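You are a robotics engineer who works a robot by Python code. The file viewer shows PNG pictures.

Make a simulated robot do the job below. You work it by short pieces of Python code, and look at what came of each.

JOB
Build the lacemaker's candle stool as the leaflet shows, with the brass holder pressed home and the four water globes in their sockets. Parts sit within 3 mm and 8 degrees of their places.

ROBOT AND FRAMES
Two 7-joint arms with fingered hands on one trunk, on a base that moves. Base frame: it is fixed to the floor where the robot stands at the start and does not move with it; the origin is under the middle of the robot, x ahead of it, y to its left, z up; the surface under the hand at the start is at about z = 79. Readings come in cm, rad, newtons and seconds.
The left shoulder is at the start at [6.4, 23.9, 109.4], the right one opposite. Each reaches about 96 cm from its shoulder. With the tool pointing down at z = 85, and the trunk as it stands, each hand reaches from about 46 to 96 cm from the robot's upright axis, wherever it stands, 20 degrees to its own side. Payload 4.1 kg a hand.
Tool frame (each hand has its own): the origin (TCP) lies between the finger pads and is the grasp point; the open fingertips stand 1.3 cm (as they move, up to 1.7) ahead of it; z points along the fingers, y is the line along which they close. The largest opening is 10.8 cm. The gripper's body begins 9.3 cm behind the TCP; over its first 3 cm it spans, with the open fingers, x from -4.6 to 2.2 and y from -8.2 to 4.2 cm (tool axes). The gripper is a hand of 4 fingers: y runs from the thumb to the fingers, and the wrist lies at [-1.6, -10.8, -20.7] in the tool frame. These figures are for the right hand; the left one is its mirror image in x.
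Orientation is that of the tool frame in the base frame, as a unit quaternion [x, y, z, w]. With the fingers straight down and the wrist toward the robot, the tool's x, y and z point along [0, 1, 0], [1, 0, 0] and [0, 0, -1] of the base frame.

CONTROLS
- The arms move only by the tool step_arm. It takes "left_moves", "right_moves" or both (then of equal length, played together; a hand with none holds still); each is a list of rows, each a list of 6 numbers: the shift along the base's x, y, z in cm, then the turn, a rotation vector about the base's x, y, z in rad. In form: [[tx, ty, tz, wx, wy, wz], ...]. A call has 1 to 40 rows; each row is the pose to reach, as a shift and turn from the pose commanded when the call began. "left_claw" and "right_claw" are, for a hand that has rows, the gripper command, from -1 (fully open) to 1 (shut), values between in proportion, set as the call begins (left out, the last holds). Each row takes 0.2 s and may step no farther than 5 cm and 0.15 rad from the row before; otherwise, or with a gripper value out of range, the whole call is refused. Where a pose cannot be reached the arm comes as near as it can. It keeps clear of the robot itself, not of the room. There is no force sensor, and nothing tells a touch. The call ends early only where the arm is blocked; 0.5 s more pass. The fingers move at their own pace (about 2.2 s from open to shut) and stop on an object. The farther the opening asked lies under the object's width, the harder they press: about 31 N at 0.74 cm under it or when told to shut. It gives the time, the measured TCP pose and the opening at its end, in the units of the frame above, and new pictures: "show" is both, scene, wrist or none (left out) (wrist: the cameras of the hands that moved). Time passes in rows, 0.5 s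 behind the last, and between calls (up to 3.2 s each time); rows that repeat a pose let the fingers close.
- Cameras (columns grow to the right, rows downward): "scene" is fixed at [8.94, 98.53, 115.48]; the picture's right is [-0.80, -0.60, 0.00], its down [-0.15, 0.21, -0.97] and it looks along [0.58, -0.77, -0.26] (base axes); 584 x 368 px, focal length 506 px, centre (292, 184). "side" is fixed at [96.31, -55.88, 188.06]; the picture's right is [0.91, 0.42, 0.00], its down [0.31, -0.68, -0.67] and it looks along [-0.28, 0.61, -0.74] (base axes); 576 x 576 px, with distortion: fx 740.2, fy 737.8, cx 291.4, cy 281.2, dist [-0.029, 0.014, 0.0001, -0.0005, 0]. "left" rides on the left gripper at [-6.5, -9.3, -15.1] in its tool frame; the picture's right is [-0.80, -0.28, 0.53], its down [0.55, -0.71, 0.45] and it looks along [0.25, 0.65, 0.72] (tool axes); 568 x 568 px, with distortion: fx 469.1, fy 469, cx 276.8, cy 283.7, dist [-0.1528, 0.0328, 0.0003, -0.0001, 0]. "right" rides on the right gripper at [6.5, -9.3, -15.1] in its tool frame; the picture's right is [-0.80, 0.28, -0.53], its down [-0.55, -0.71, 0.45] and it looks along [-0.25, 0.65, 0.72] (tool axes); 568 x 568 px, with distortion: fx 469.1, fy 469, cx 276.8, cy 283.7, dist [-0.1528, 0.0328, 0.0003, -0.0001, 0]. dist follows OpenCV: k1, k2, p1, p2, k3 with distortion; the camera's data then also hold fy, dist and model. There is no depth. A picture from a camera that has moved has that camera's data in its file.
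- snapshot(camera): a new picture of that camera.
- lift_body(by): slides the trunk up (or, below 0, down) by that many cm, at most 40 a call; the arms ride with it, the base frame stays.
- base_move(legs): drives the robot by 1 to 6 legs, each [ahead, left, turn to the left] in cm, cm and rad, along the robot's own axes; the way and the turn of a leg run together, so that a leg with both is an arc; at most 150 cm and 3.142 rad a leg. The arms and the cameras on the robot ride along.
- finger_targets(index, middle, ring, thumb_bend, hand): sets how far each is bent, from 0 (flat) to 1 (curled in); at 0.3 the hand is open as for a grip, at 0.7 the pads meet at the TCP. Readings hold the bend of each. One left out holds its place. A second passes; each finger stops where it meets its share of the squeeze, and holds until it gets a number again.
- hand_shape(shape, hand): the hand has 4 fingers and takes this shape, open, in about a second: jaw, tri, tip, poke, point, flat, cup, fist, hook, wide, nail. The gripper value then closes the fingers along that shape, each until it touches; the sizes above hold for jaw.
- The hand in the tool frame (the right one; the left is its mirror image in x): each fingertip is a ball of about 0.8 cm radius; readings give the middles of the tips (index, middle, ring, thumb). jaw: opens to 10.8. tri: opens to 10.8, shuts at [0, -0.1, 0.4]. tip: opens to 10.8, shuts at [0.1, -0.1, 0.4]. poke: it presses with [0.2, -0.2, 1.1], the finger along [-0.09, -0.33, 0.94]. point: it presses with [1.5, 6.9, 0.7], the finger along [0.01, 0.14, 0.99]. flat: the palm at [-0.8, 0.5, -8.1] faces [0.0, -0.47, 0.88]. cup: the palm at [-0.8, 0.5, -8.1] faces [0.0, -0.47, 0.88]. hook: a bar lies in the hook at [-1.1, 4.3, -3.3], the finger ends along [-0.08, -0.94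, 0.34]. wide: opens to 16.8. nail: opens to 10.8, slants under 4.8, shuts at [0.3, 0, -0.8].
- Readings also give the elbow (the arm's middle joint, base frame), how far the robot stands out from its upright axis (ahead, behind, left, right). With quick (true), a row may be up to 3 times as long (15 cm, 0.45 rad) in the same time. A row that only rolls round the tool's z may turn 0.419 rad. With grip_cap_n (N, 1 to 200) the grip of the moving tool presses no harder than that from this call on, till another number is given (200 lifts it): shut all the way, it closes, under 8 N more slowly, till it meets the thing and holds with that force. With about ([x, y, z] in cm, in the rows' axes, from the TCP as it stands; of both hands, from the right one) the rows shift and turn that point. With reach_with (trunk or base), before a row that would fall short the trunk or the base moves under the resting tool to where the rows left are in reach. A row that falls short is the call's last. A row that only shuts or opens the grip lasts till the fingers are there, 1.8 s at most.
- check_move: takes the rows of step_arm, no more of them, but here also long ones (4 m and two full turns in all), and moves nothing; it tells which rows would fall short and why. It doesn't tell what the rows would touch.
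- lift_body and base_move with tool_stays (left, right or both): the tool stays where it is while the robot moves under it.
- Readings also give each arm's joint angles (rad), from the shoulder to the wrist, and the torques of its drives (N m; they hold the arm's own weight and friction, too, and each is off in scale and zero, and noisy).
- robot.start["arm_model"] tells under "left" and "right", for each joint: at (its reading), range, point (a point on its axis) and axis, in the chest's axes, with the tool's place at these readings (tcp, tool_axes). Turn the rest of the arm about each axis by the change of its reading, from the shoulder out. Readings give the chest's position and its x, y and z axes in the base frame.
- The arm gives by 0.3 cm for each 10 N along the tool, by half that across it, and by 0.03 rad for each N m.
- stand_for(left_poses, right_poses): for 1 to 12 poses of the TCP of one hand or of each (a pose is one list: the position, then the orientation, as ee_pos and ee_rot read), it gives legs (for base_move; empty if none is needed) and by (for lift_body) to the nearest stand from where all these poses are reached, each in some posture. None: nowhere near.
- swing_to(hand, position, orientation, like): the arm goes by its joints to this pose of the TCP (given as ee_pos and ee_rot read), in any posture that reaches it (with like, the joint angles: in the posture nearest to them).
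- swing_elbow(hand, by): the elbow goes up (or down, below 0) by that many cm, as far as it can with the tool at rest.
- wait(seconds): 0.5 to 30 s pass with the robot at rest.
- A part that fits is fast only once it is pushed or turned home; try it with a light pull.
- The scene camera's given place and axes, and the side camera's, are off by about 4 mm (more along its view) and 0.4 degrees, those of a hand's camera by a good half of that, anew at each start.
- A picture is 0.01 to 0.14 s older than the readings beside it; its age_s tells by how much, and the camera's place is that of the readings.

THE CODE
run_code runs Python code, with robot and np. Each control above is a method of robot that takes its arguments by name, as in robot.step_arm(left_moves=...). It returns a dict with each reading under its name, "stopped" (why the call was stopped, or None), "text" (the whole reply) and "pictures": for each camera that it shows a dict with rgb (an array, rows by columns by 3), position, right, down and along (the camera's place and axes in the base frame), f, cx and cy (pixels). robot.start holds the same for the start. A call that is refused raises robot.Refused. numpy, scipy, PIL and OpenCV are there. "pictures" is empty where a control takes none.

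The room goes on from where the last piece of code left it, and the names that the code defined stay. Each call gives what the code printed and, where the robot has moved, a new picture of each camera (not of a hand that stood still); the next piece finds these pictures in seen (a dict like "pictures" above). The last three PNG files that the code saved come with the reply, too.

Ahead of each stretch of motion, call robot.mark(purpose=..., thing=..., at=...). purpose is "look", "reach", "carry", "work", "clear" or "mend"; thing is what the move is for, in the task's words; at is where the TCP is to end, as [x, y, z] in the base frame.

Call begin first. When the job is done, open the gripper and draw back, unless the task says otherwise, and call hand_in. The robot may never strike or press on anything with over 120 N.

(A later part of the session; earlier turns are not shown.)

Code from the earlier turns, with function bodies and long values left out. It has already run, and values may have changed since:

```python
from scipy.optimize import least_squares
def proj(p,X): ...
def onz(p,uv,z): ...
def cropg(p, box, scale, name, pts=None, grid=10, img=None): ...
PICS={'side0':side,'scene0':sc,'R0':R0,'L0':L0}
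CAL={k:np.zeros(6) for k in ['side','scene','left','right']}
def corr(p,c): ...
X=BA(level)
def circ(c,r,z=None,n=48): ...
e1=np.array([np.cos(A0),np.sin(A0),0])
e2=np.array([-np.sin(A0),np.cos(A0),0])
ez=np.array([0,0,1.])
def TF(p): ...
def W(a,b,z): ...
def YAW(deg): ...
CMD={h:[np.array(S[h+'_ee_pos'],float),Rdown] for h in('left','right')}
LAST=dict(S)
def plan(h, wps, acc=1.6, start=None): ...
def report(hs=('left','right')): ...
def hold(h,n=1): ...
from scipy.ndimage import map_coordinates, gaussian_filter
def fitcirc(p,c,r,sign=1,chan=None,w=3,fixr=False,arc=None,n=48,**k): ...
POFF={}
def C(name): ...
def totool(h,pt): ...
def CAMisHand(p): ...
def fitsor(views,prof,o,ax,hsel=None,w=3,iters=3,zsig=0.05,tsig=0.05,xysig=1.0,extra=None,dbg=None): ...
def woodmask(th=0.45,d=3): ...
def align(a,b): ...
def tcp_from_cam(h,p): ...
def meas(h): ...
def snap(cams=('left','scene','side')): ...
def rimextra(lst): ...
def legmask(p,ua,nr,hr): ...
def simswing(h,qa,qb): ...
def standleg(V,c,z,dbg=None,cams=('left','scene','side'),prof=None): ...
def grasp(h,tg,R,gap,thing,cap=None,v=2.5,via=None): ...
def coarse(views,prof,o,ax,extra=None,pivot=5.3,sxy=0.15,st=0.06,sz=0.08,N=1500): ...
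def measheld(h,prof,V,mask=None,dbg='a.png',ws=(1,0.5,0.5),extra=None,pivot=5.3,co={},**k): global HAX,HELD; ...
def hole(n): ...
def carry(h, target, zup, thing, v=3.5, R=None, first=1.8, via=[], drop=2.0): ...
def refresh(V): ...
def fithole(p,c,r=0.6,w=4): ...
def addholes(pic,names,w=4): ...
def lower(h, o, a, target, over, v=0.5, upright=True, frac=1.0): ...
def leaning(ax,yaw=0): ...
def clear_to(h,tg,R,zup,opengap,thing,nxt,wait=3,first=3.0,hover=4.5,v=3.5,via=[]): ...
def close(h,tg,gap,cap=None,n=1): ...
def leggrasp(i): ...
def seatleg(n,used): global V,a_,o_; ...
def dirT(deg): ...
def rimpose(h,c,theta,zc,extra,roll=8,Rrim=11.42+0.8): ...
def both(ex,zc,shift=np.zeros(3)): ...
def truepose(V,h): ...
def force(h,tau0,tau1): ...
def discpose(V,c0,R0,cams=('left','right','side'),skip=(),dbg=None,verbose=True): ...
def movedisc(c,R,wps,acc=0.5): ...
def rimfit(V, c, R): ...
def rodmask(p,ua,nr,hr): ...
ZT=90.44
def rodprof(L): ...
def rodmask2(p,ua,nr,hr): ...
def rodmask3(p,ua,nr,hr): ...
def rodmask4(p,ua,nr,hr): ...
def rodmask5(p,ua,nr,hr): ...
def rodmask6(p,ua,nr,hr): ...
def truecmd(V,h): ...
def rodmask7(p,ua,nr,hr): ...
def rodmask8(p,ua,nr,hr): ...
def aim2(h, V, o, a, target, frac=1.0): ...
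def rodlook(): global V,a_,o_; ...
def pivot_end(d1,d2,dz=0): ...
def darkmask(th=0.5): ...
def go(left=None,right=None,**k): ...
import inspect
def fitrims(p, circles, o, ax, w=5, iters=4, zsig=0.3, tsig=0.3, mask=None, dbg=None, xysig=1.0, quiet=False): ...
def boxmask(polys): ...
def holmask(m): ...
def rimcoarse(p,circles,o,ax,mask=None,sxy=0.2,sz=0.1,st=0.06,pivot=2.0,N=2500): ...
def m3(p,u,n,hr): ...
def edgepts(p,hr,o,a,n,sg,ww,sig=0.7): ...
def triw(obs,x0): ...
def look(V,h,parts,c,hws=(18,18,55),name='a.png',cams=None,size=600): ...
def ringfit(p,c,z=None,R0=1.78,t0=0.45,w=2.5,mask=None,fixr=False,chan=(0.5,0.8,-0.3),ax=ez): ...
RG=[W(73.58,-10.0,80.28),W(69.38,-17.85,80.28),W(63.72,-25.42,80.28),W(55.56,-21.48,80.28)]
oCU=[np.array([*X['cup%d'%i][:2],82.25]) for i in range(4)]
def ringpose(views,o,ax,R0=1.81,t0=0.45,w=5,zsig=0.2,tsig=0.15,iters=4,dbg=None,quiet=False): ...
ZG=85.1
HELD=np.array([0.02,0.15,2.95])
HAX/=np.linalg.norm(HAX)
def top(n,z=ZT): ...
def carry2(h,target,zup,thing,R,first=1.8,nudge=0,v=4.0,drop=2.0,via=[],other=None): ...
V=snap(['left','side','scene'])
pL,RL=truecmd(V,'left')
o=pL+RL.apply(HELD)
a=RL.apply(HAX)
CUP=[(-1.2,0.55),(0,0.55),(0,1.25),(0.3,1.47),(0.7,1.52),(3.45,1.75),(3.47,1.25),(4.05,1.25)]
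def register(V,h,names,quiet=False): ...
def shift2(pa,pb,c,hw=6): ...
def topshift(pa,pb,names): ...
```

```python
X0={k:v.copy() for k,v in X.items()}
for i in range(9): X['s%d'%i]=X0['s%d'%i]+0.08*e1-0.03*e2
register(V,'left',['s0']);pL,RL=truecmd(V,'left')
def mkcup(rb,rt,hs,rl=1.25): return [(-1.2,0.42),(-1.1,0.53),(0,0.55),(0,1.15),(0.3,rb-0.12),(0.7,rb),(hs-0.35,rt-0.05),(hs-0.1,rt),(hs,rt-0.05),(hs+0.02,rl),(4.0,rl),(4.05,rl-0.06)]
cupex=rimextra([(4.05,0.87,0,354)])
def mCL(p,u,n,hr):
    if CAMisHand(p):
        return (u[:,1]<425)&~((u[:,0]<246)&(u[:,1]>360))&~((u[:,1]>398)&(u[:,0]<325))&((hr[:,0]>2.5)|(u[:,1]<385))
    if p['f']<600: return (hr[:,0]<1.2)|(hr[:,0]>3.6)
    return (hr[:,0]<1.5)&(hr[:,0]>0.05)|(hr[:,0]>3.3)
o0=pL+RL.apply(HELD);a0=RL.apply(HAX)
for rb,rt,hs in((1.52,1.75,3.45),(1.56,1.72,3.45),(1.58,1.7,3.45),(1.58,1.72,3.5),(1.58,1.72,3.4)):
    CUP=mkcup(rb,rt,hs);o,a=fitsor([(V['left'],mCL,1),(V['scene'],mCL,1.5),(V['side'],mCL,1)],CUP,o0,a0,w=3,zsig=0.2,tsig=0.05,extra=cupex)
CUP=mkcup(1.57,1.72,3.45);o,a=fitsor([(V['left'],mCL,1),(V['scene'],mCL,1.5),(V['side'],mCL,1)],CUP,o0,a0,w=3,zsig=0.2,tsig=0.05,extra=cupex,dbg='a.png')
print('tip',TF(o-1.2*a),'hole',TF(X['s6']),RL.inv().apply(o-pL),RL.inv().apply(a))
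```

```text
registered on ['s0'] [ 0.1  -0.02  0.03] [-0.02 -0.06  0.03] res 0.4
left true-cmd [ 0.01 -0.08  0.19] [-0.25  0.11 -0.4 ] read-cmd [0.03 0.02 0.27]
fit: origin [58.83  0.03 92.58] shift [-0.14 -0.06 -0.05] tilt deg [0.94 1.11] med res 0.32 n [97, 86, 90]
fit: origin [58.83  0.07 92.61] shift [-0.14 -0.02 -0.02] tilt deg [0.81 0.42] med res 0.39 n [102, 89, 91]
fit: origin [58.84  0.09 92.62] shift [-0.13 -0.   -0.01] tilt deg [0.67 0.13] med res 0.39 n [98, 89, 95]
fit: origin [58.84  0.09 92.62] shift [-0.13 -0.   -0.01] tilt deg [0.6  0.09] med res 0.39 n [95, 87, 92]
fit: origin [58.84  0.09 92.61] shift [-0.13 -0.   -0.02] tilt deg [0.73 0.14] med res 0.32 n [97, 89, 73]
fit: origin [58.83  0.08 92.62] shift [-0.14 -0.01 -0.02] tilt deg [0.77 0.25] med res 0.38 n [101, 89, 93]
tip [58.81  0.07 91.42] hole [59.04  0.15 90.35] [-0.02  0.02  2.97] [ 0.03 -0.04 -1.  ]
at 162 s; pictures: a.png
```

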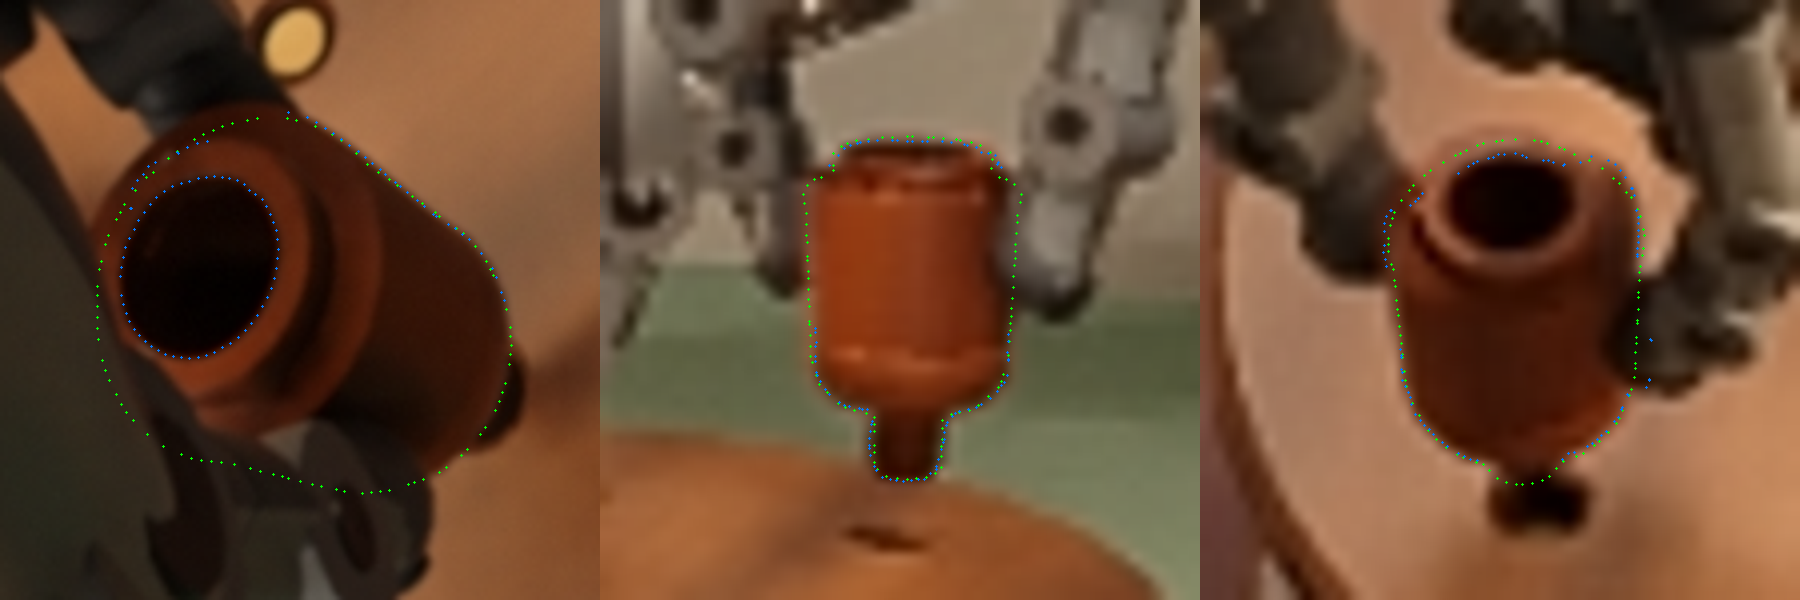

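```python
ks=[k for k in PICS if k.startswith('L')];print(ks[-5:])
p=C(ks[-4])
for z in(85.6,85.7,85.8,85.9):
    c=W(56.09,29.96,z)
    a_=fitcirc(p,c,1.75,sign=0,w=4);print(z,TF(a_[0]),a_[1:])
c=W(56.09,29.96,0)
cropg(p,(255,340,380,460),8,'a.png',np.vstack([proj(p,circ(c+[0,0,z],r,n=60)) for z,r in((86.3,0.88),(86.3,1.22),(85.82,1.75),(82.95,1.57),(82.25,1.15))]))
```

```text
['L74', 'L75', 'L76', 'L77', 'L78']
85.6 [56.25 30.06 85.6 ] (np.float64(1.7673915805090312), np.float64(0.10258543322566117))
85.7 [56.2  30.03 85.7 ] (np.float64(1.7575610716636498), np.float64(0.09734837096243584))
85.8 [56.14 29.99 85.8 ] (np.float64(1.7475091815796227), np.float64(0.09742714919178203))
85.9 [56.09 29.95 85.9 ] (np.float64(1.7371235165613217), np.float64(0.10195336229852787))
at 162 s; pictures: a.png
```

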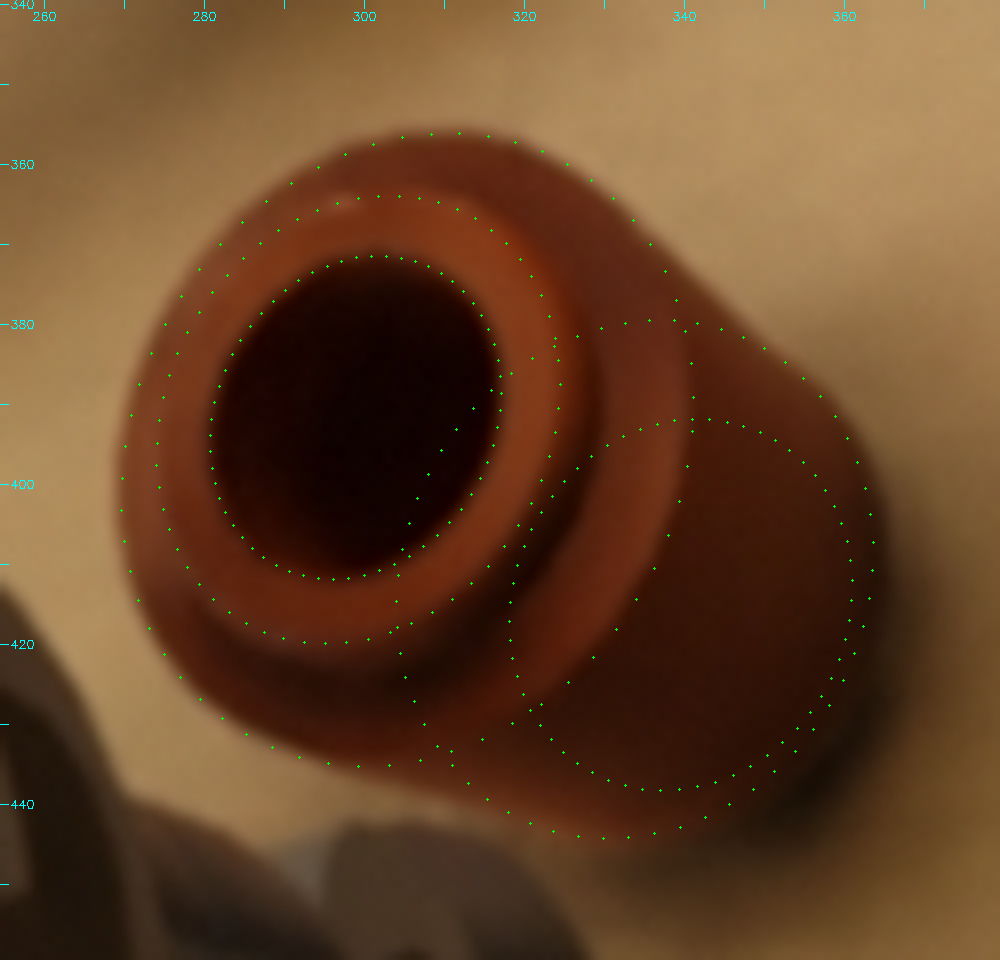

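```python
CUP=[(-1.2,0.42),(-1.1,0.53),(0,0.55),(0,1.15),(0.3,1.46),(0.7,1.58),(3.2,1.68),(3.63,1.735),(3.64,1.27),(4.0,1.27),(4.05,1.2)]
cupex=rimextra([(4.05,0.875,0,354),(3.63,1.735,-60,60)])
o,a=fitsor([(V['left'],mCL,1),(V['scene'],mCL,1.5),(V['side'],mCL,1)],CUP,o0,a0,w=3,zsig=0.2,tsig=0.05,extra=cupex,dbg='a.png')
print('tip',TF(o-1.2*a),'hole',TF(X['s6']),RL.inv().apply(o-pL),RL.inv().apply(a))
```

```text
fit: origin [58.85  0.09 92.64] shift [-0.11 -0.01  0.01] tilt deg [0.37 0.13] med res 0.31 n [117, 95, 71]
tip [58.85  0.08 91.44] hole [59.04  0.15 90.35] [-0.01  0.04  2.95] [ 0.02 -0.05 -1.  ]
at 162 s; pictures: a.png
```

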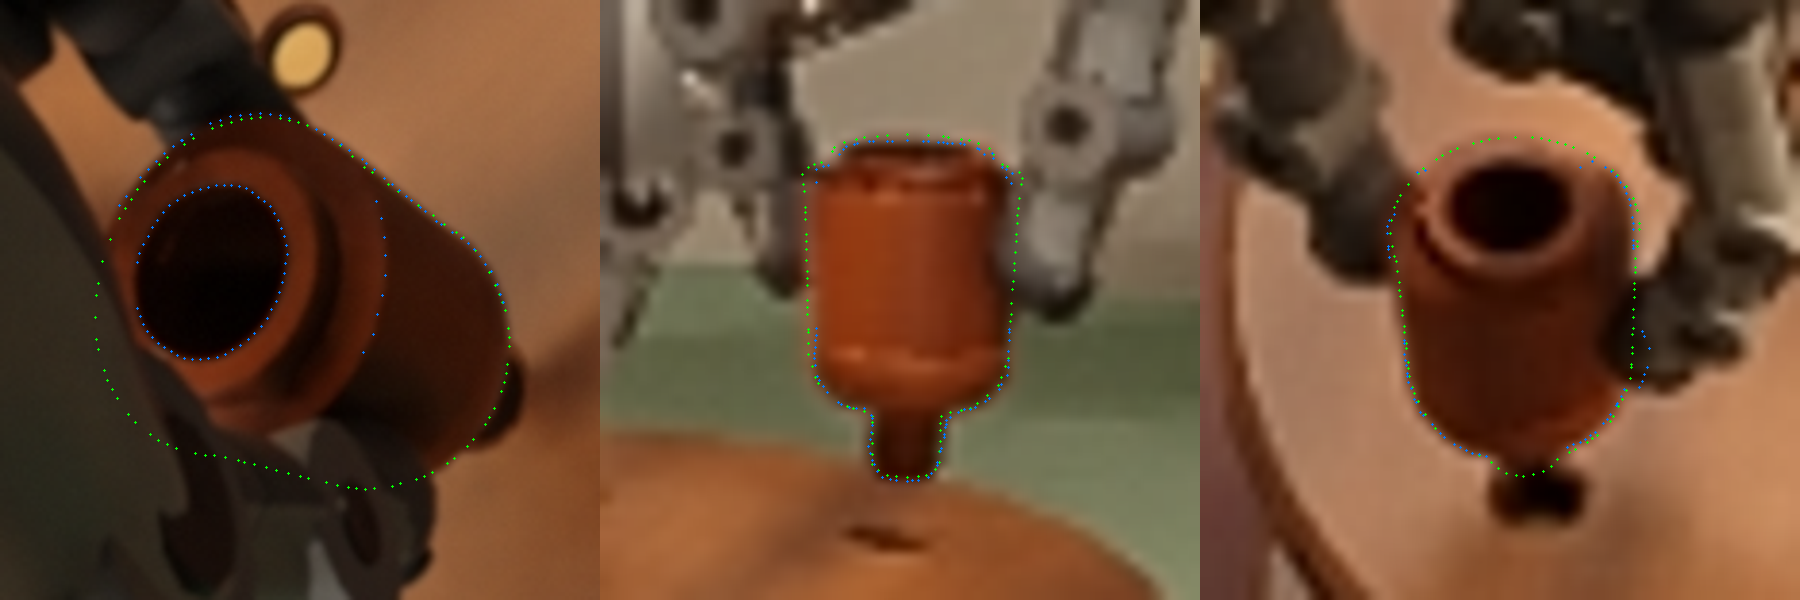

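```python
def aim3(h,V,o,a,target,k=0.5,frac=1.0):
    t1,R1=aim2(h,V,o,a,target,frac);p,R=truepose(V,h);bias=p-CMD[h][0]
    return t1-k*bias,R1
def meascup(V,names,dbg='a.png'):
    global HELD,HAX
    register(V,'left',names);pL,RL=truecmd(V,'left')
    o,a=fitsor([(V['left'],mCL,1),(V['scene'],mCL,1.5),(V['side'],mCL,1)],CUP,pL+RL.apply(HELD),RL.apply(HAX),w=3,zsig=0.2,tsig=0.05,extra=cupex,dbg=dbg)
    HELD=RL.inv().apply(o-pL);HAX=RL.inv().apply(a);print('tip',TF(o-1.2*a),'in tool',HELD,HAX)
    return o,a
HELD=RL.inv().apply(o-pL);HAX=RL.inv().apply(a)
tp,Rn=aim3('left',V,o,a,top('s6',ZT+1.35))
go(left=plan('left',[(tp,Rn,0.5)]),quiet=True)
V=snap(['left','side','scene']);o,a=meascup(V,['s0']);print('hole',TF(X['s6']))
```

```text
registered on ['s0'] [ 0.01 -0.03  0.02] [-0.02 -0.01 -0.  ] res 0.1
left true-cmd [ 0.06 -0.05  0.11] [-0.15  0.38 -0.31] read-cmd [ 0.03 -0.02  0.12]
fit: origin [59.06  0.11 91.89] shift [-0.01 -0.02  0.09] tilt deg [0.34 0.13] med res 0.37 n [115, 89, 72]
tip [59.05  0.11 90.69] in tool [-0.03  0.03  2.86] [ 0.02 -0.05 -1.  ]
hole [59.04  0.15 90.35]
at 163 s; pictures: scene, left, side, a.png
```

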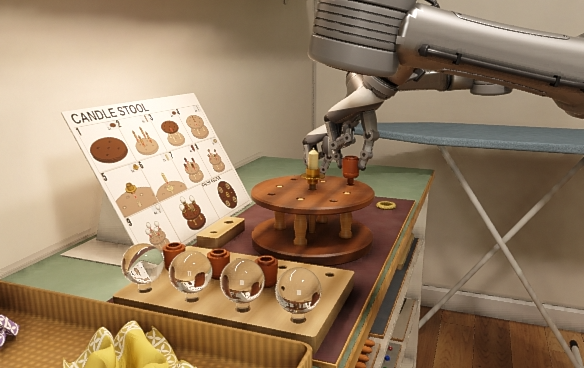

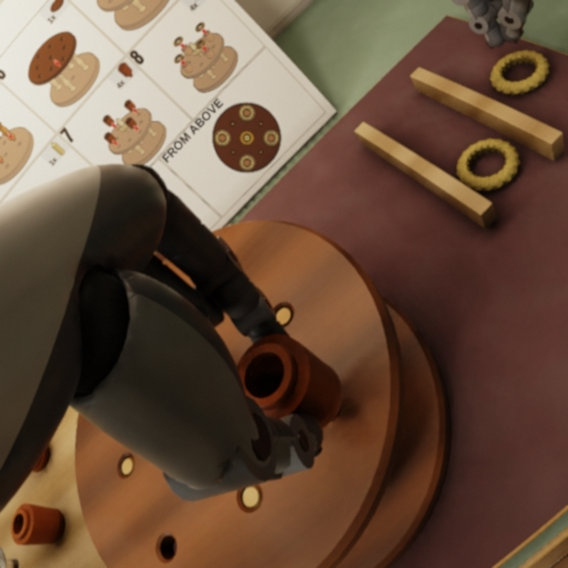

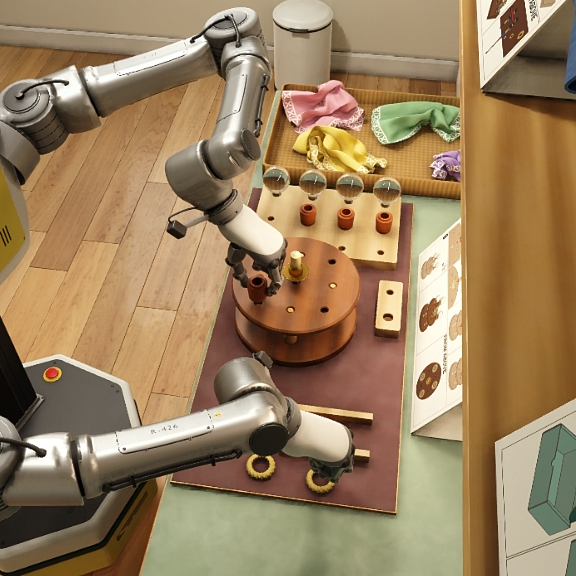

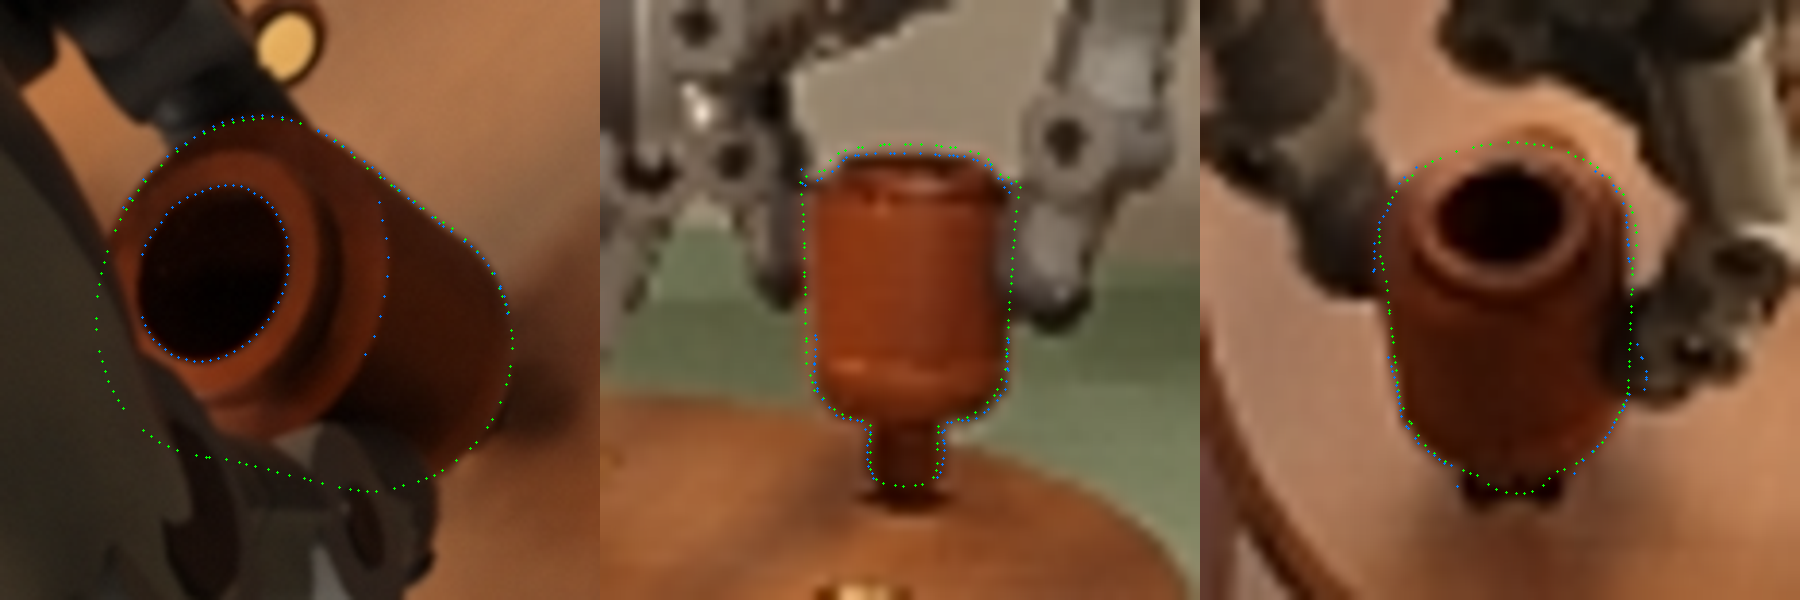

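```python
tauL=np.array(LAST['left_joint torques'])
dz=o[2]-ZT-0.03
tp=CMD['left'][0]+0.03*e2-0.02*e1
go(left=plan('left',[(tp-[0,0,dz+0.08],None,0.42)]))
V=snap(['left','side','scene']);o,a=meascup(V,['s0']);print(force('left',tauL,LAST['left_joint torques']))
```

```text
t 164.5 rows 4
left table [59.1  -0.03 93.22] err [ 0.01 -0.17  0.08] rot err deg [-0.15 -0.   -0.31] gap 2.86
   tips [[-0.12, 2.15, 0.39], [0.94, -0.33, -6.33], [2.74, -0.39, -7.05], [0.07, -2.22, 0.32]] torq [20.42, 7.05, 8.83, -1.66, 0.26, -0.29, -0.05]
registered on ['s0'] [-0.02 -0.02  0.  ] [-0.01  0.01 -0.01] res 0.1
left true-cmd [ 0.01 -0.1   0.13] [-0.19  0.39 -0.34] read-cmd [-0.02 -0.1   0.11]
fit: origin [59.01  0.08 90.43] shift [ 0.02 -0.01  0.02] tilt deg [-0.22  0.35] med res 0.39 n [117, 75, 72]
tip [59.02  0.07 89.23] in tool [-0.04  0.04  2.84] [ 0.02 -0.06 -1.  ]
[ 0.55 -0.78 -1.68]
at 165 s; pictures: scene, left, side, a.png
```

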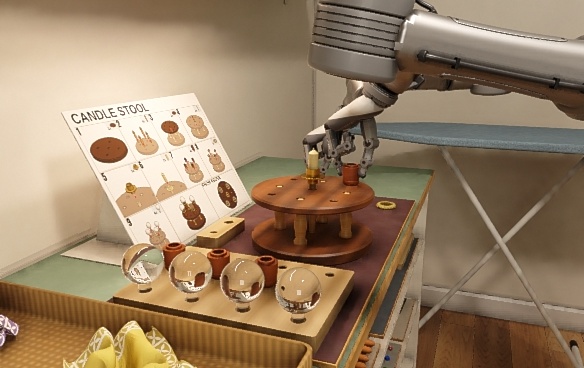

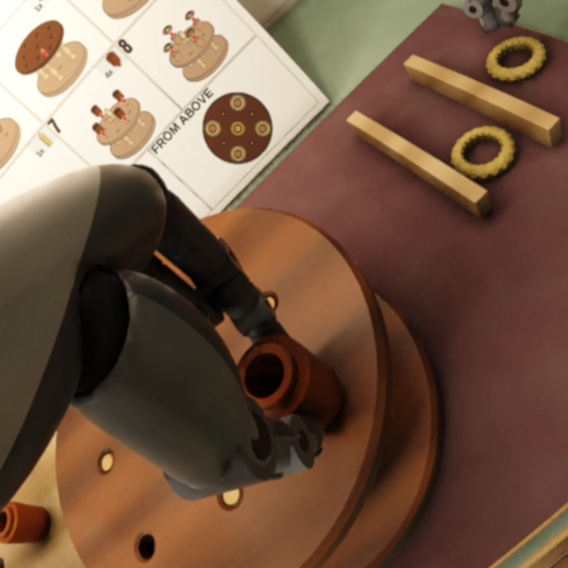

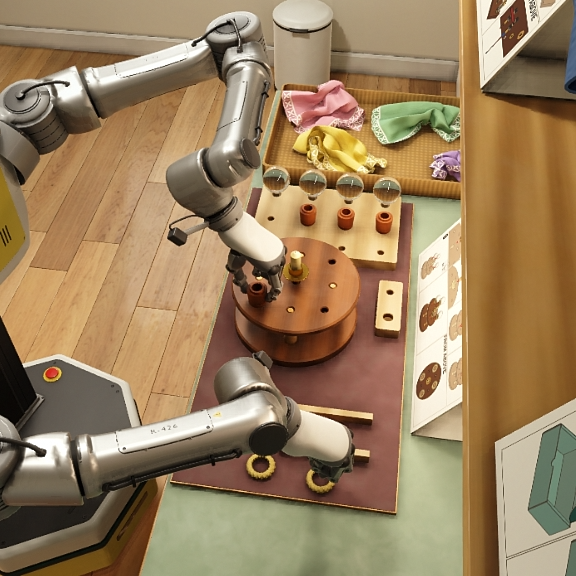

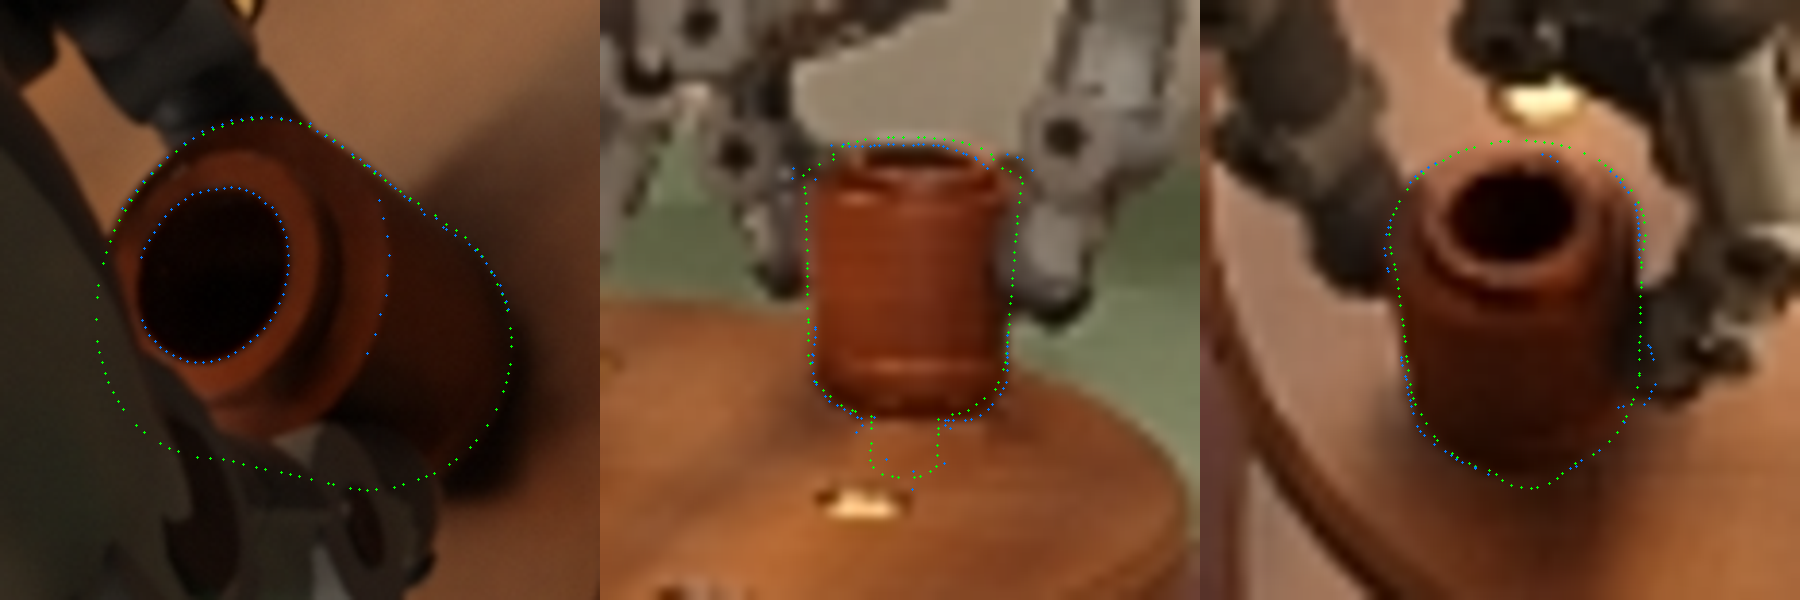

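```python
def release_to(h,thing,nxt,hoverpos,R,zup,gap,rise=3.0,wait=2,v=4.2,via=[],tgt=None,other=None,b1=2.0,b2=4.0):
    p0,r0=CMD[h]
    robot.mark(purpose='clear',thing=thing,at=[float(x) for x in p0+[0,0,rise]])
    go(quiet=True,**{h:hold(h,wait)+plan(h,[(p0+[0,0,rise],r0,1.8)]),h[0]+'gap':gap})
    robot.mark(purpose='reach',thing=nxt,at=[float(x) for x in (hoverpos if tgt is None else tgt)])
    p1=CMD[h][0]
    kw={h:plan(h,[(np.array([p1[0],p1[1],max(zup,p1[2]+0.3)]),r0,v,b1)]+via+[(np.array([hoverpos[0],hoverpos[1],max(zup,hoverpos[2]+2)]),R,v,b2),(hoverpos,R,3.5)])}
    kw.update(other or {});go(quiet=True,**kw)
def cuptop(V,i):
    out=fitcirc(V['left'],oCU[i]+[0,0,4.05],0.88,sign=1,w=6);print('cup',TF(out[0]),np.round(out[1:],2),'tool',totool('left',out[0]));return out[0]
tg=np.array([*oCU[3][:2],ZG])
release_to('left','first socket','second socket',tg+[0,0,2.6],YAW(0),101.0,5.2,tgt=tg)
V=snap(['left','side','scene']);report(['left']);c=cuptop(V,3)
```

```text
left table [79.45 29.99 87.73] err [-0.06  0.    0.03] rot err deg [-0.25  0.18 -0.35] gap 5.1
   tips [[0.02, 3.31, 0.52], [0.92, -0.44, -5.08], [2.67, -0.84, -6.01], [0.38, -3.41, 0.29]] torq [19.87, 13.89, 10.06, -1.35, 0.72, -0.63, -0.1]
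cup [79.51 30.01 86.3 ] [0.88 0.08] tool [0.03 0.06 1.43]
at 171 s; pictures: scene, left, side
```

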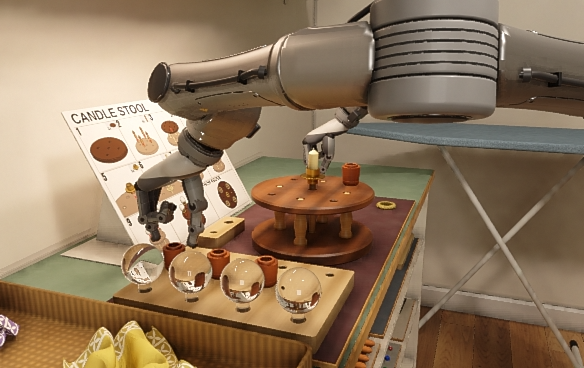

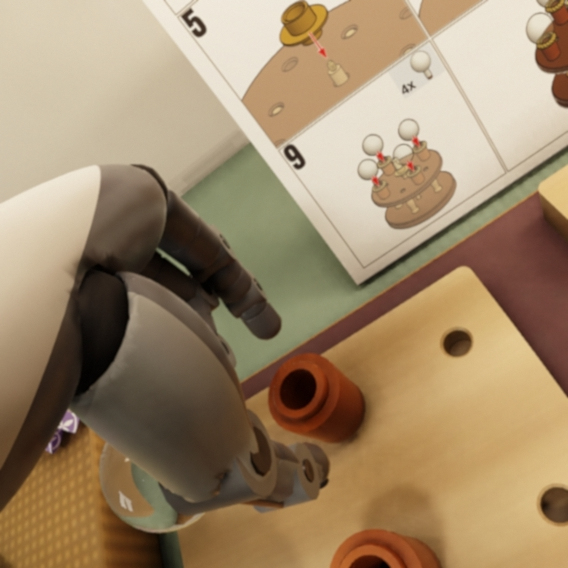

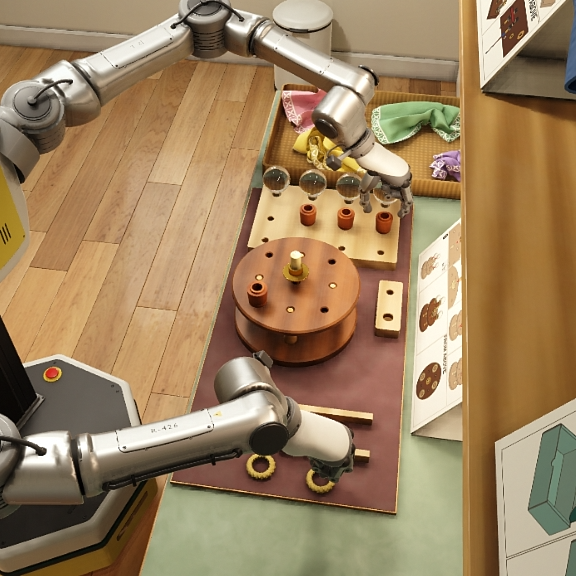

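```python
def grabcup(i,c,de1=0.12):
    tg=np.array([c[0],c[1],ZG])+de1*e1
    go(left=plan('left',[(tg,None,1.0)]),quiet=True)
    V=snap(['left']);c=cuptop(V,i);t=totool('left',c);assert abs(t[0])<0.3 and abs(t[1])<0.4
    d=CMD['left'][1].apply([t[0]-0.02,t[1]+0.03,0]);d[2]=0
    go(left=[(CMD['left'][0]+d*(0.8 if np.linalg.norm(d)>0.1 else 0),CMD['left'][1])],lgap=0,cap=14,quiet=True)
    V=snap(['left']);c2=cuptop(V,i);print('gap',LAST['left_finger_gap']);assert 2.6<LAST['left_finger_gap']<3.3
    global HELD,HAX
    b=totool('left',c-4.05*ez);t=totool('left',c2);b[:2]=0.5*b[:2]+0.5*np.array([0,0.03]);HAX=(t-b)/np.linalg.norm(t-b);HELD=t-4.0*HAX;print(HELD,HAX)
grabcup(3,c)
carry2('left',top('s8',ZT+1.8),97.6,'second socket',YAW(15),via=[(W(74.0,10,97.8),YAW(10),4.0,5)])
V=snap(['left','side','scene']);o,a=meascup(V,['s0','s2','s6','s8'][:2]);print('hole',TF(X['s8']))
```

```text
cup [79.5  29.98 86.3 ] [0.88 0.1 ] tool [ 0.02 -0.07 -1.13]
cup [79.36 29.99 86.3 ] [0.9  0.16] tool [ 0.02 -0.23 -1.11]
gap 2.87
[ 0.02 -0.03  2.88] [ 0.   -0.05 -1.  ]
left true-cmd [-0.11 -0.19  0.02] [-0.15  0.08 -0.42] read-cmd [-0.11 -0.19  0.02]
fit: origin [70.38 -0.08 92.29] shift [-0.14 -0.03  0.02] tilt deg [ 1.62 -0.01] med res 0.2 n [114, 94, 74]
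tip [70.35 -0.08 91.09] in tool [ 0.03 -0.18  2.86] [-0.01 -0.03 -1.  ]
hole [70.64  0.15 90.35]
at 178 s; pictures: scene, left, side, a.png
```

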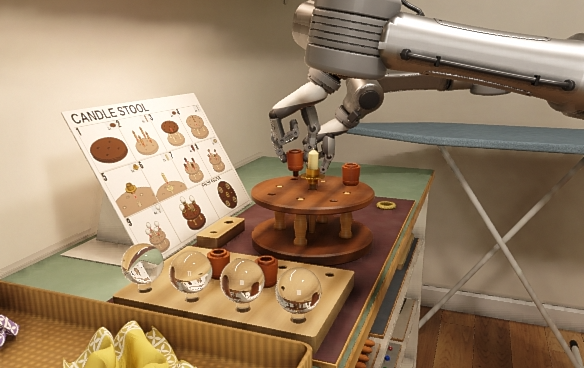

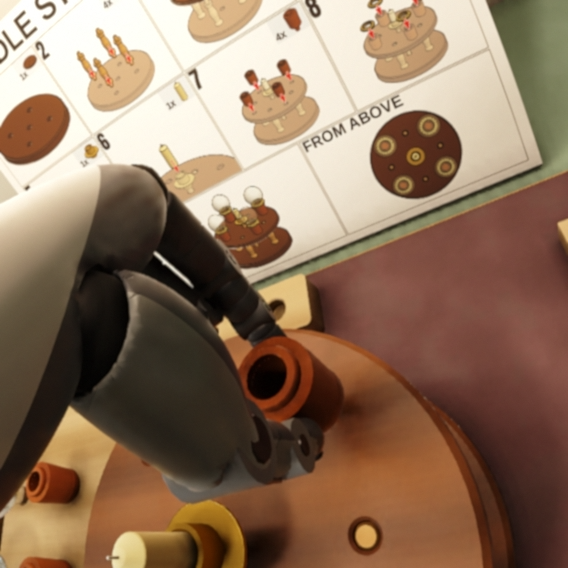

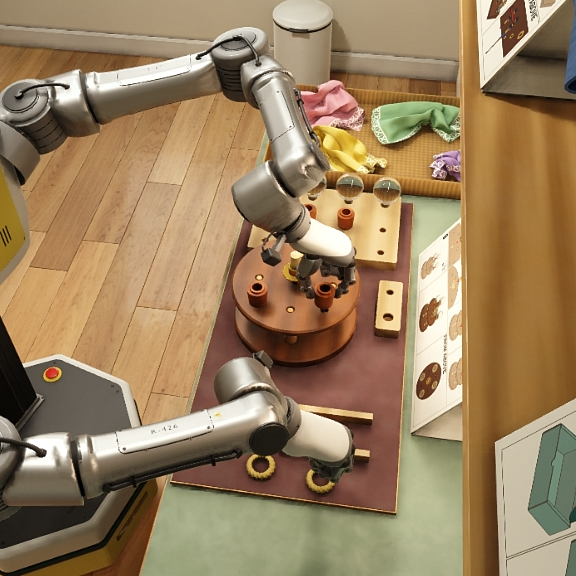

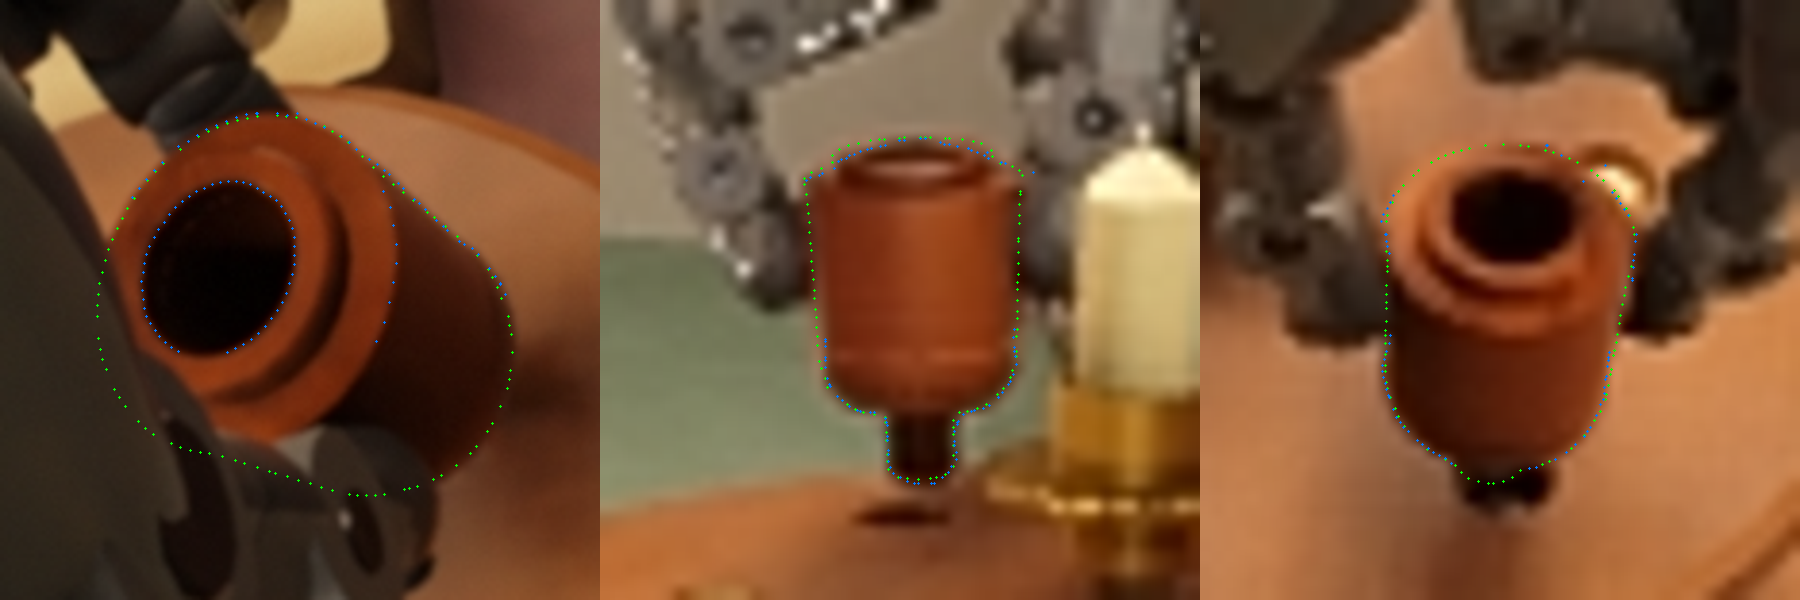

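```python
def register(V,h,names,quiet=False):
    k={'left':'L','right':'R'}[h]+V['tag'];p=corr(PICS[k],CAL[h]);obs=[]
    for n in names:
        c0=X[n];u=proj(p,c0)[0]
        if (u<14).any() or (u>553).any(): continue
        try:
            if int(n[1])%2: c,r_,rms=fitcirc(p,c0+[0,0,0.09],0.72,sign=1,w=6,chan=[1,0,0]);c0=c0+[0,0,0.09];okr=0.6<r_<0.8
            else: c,r_,rms=fithole(p,c0);okr=0.52<r_<0.7
        except Exception: continue
        if not quiet: print(' ',n,TF(c-c0)[:2],round(r_,2),round(rms,2),end=';')
        if okr and rms<0.3 and np.linalg.norm(c-c0)<0.35: obs.append((n,c0,proj(p,c)[0]))
    POFF.pop(k,None);V[h]=C(k)
    if obs:
        f=lambda x: np.r_[((proj(corr(p,x),[o[1] for o in obs])-[o[2] for o in obs])/0.5).ravel(),x/np.array([.07]*3+[.0015]*3)]
        r=least_squares(f,np.zeros(6),loss='soft_l1',f_scale=2);POFF[k]=r.x;V[h]=C(k)
        if not quiet: print('registered on',[o[0] for o in obs],r.x[:3],np.degrees(r.x[3:]),'res',np.abs(r.fun[:-6]).max().round(1))
Vt={'tag':'78'};register(Vt,'left',['s0','s1','s3'])
o,a=meascup(V,['s7'])
```

```text
s0 [0.06 0.18] 0.56 0.09;  s1 [0.13 0.18] 0.78 0.19;  s3 [0.07 0.2 ] 0.76 0.1;registered on ['s0', 's1', 's3'] [ 0.12 -0.03  0.02] [-0.01 -0.04  0.04] res 1.2
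  s7 [-0.06 -0.02] 0.77 0.11;registered on ['s7'] [-0.02 -0.04  0.03] [-0.03  0.01 -0.  ] res 0.2
left true-cmd [-0.05 -0.18  0.03] [-0.14  0.05 -0.43] read-cmd [-0.11 -0.19  0.02]
fit: origin [70.39 -0.09 92.31] shift [-0.05 -0.03  0.02] tilt deg [2.16 0.22] med res 0.3 n [114, 96, 77]
tip [70.34 -0.1  91.11] in tool [ 0.01 -0.23  2.85] [-0.01 -0.01 -1.  ]
at 178 s; pictures: a.png
```

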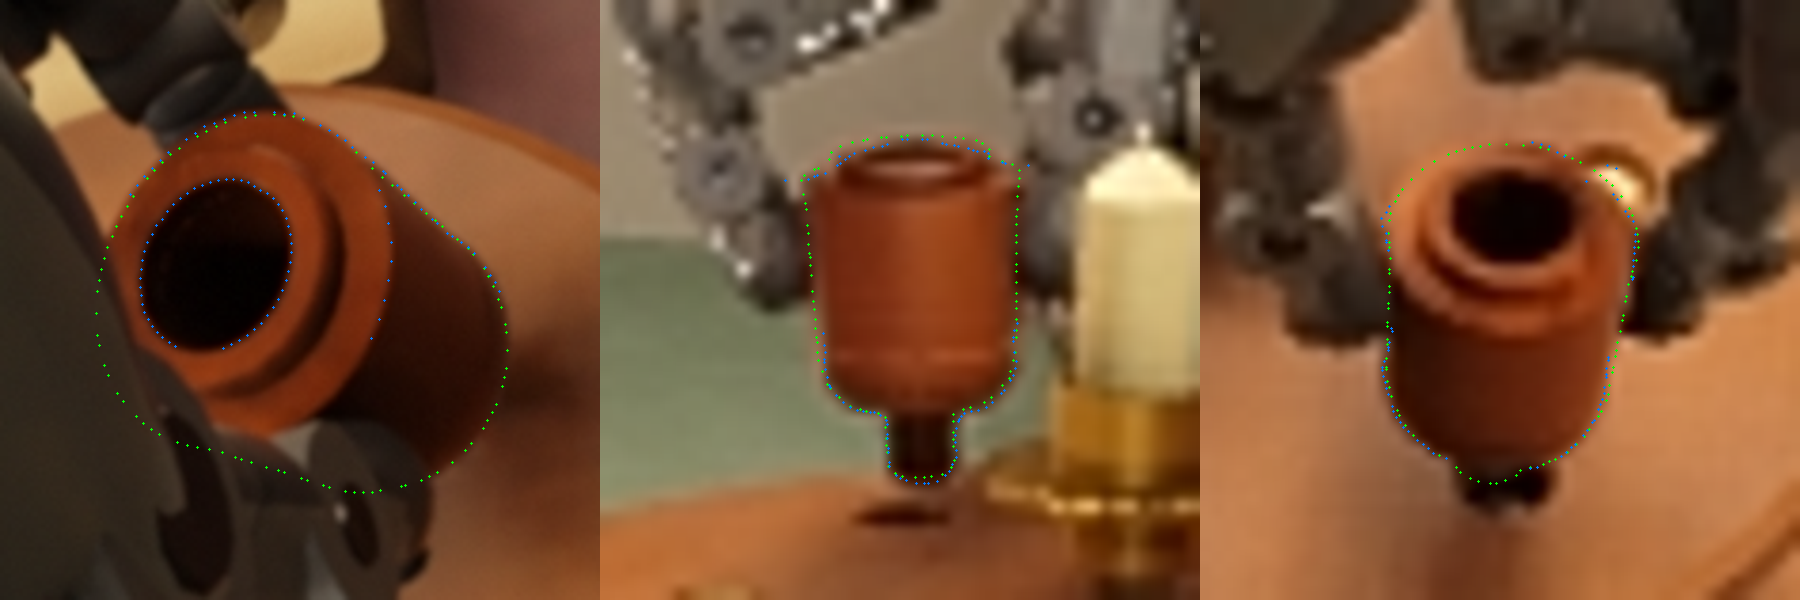

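```python
tp,Rn=aim3('left',V,o,a,top('s8',ZT+1.38),frac=0.8)
go(left=plan('left',[(tp,Rn,0.4)]),quiet=True)
V=snap(['left','side','scene']);o,a=meascup(V,['s7']);print('hole',TF(X['s8']))
```

```text
s7 [-0.14  0.06] 0.77 0.09;registered on ['s7'] [ 0.03 -0.11  0.05] [-0.05 -0.01  0.02] res 0.4
left true-cmd [ 0.03 -0.09 -0.  ] [-0.15  0.05 -0.38] read-cmd [-0.1  -0.03  0.  ]
fit: origin [70.66  0.13 91.78] shift [-0.03 -0.02 -0.03] tilt deg [0.93 0.52] med res 0.41 n [113, 94, 86]
tip [70.64  0.12 90.58] in tool [ 0.   -0.26  2.88] [-0.   -0.01 -1.  ]
hole [70.64  0.15 90.35]
at 179 s; pictures: scene, left, side, a.png
```

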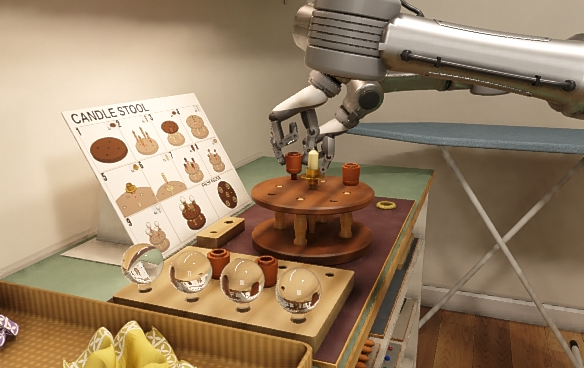

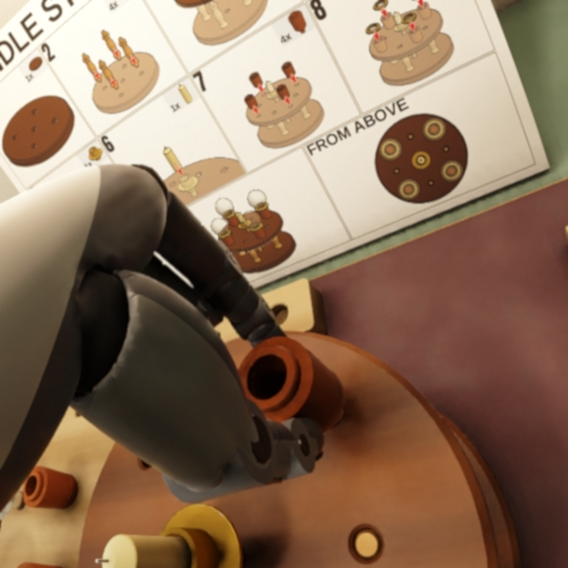

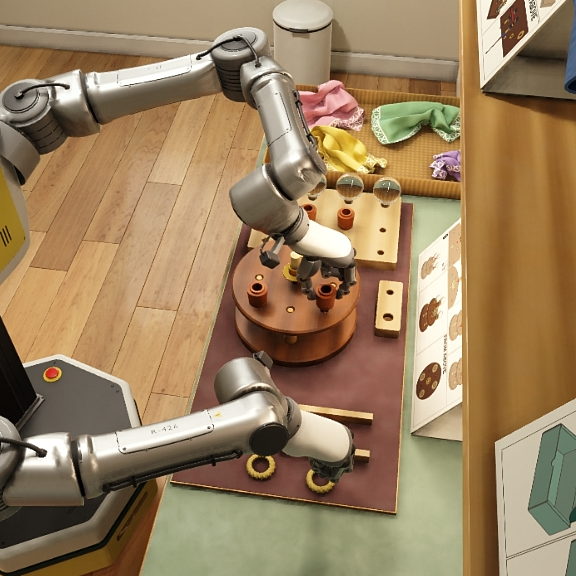

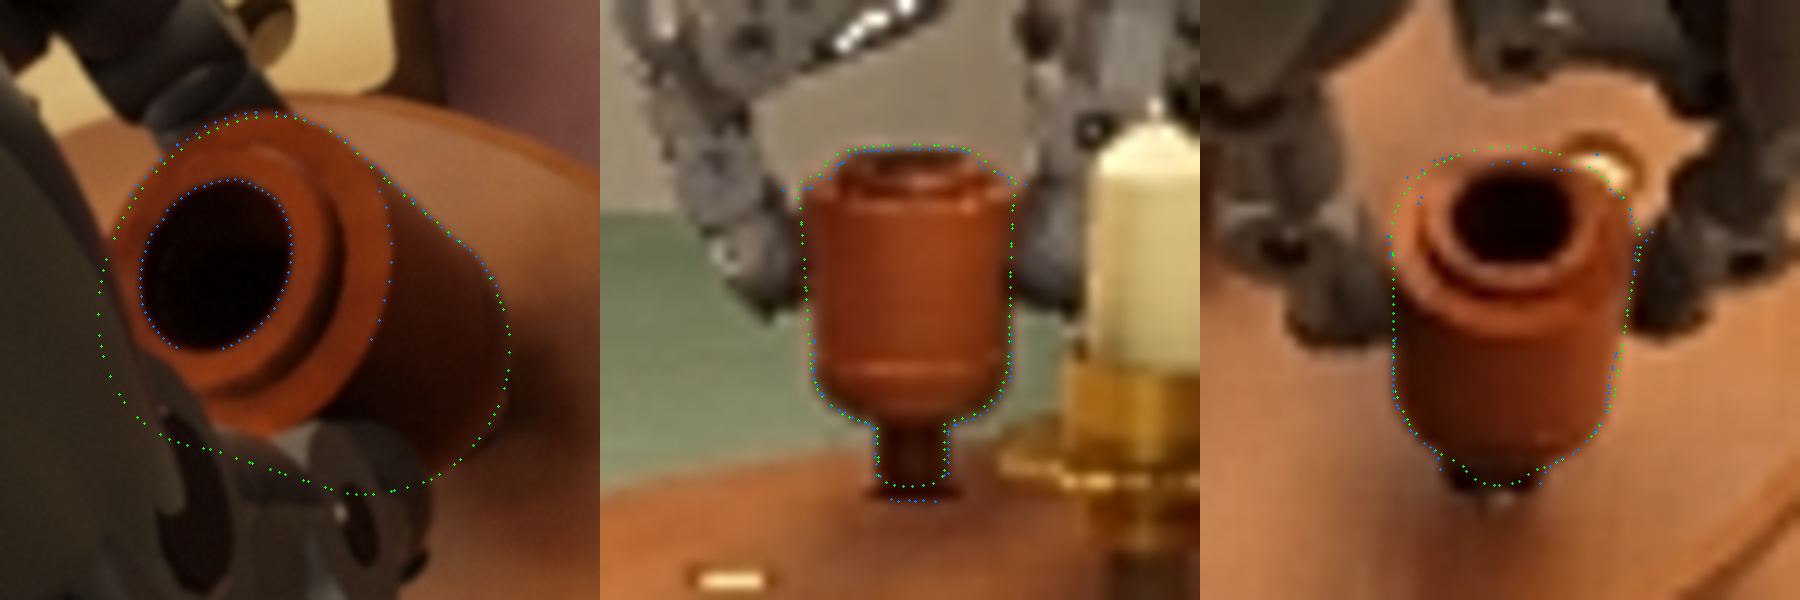

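```python
def seatcup(o,a,hole,names):
    tau=np.array(LAST['left_joint torques']);tip=o-1.2*a;d=X[hole]-tip;d[2]=0;assert np.linalg.norm(d)<0.15
    go(left=plan('left',[(CMD['left'][0]+0.8*d-[0,0,0.2],None,0.3,0.1),(CMD['left'][0]+0.8*d-[0,0,o[2]-ZT+0.05],None,0.5)]),quiet=True)
    V=snap(['left','side','scene']);o,a=meascup(V,names);F=force('left',tau,LAST['left_joint torques']);print('force',F)
    return o,a,V
o,a,V=seatcup(o,a,'s8',['s7'])
assert o[2]<90.58
tg=np.array([*oCU[1][:2],ZG])
release_to('left','second socket','third socket',tg+[0,0,2.6]+0.05*e1,YAW(0),101.0,5.2,tgt=tg)
V=snap(['left','side','scene']);report(['left']);c=cuptop(V,1)
```

```text
s7 [ 0.02 -0.06] 0.77 0.1;registered on ['s7'] [-0.05  0.02 -0.01] [ 0.01  0.02 -0.01] res 0.2
left true-cmd [ 0.03 -0.16  0.12] [-0.19  0.14 -0.36] read-cmd [ 0.05 -0.21  0.1 ]
fit: origin [70.75  0.13 90.47] shift [ 0.09  0.05 -0.04] tilt deg [-0.05  0.13] med res 0.32 n [112, 82, 72]
tip [70.75  0.13 89.27] in tool [ 0.03 -0.16  2.92] [-0.01 -0.03 -1.  ]
force [ 0.84  0.38 -0.99]
left table [63.95 30.13 87.67] err [ 0.01  0.11 -0.03] rot err deg [-0.17 -0.04 -0.01] gap 5.24
   tips [[-0.08, 3.32, 0.36], [0.9, -0.42, -5.18], [2.68, -0.71, -5.98], [0.29, -3.33, 0.33]] torq [12.65, 11.7, 9.1, -1.51, 0.38, -0.34, -0.03]
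cup [63.86 30.07 86.3 ] [0.88 0.08] tool [-0.05 -0.09  1.37]
at 186 s; pictures: scene, left, side, a.png
```

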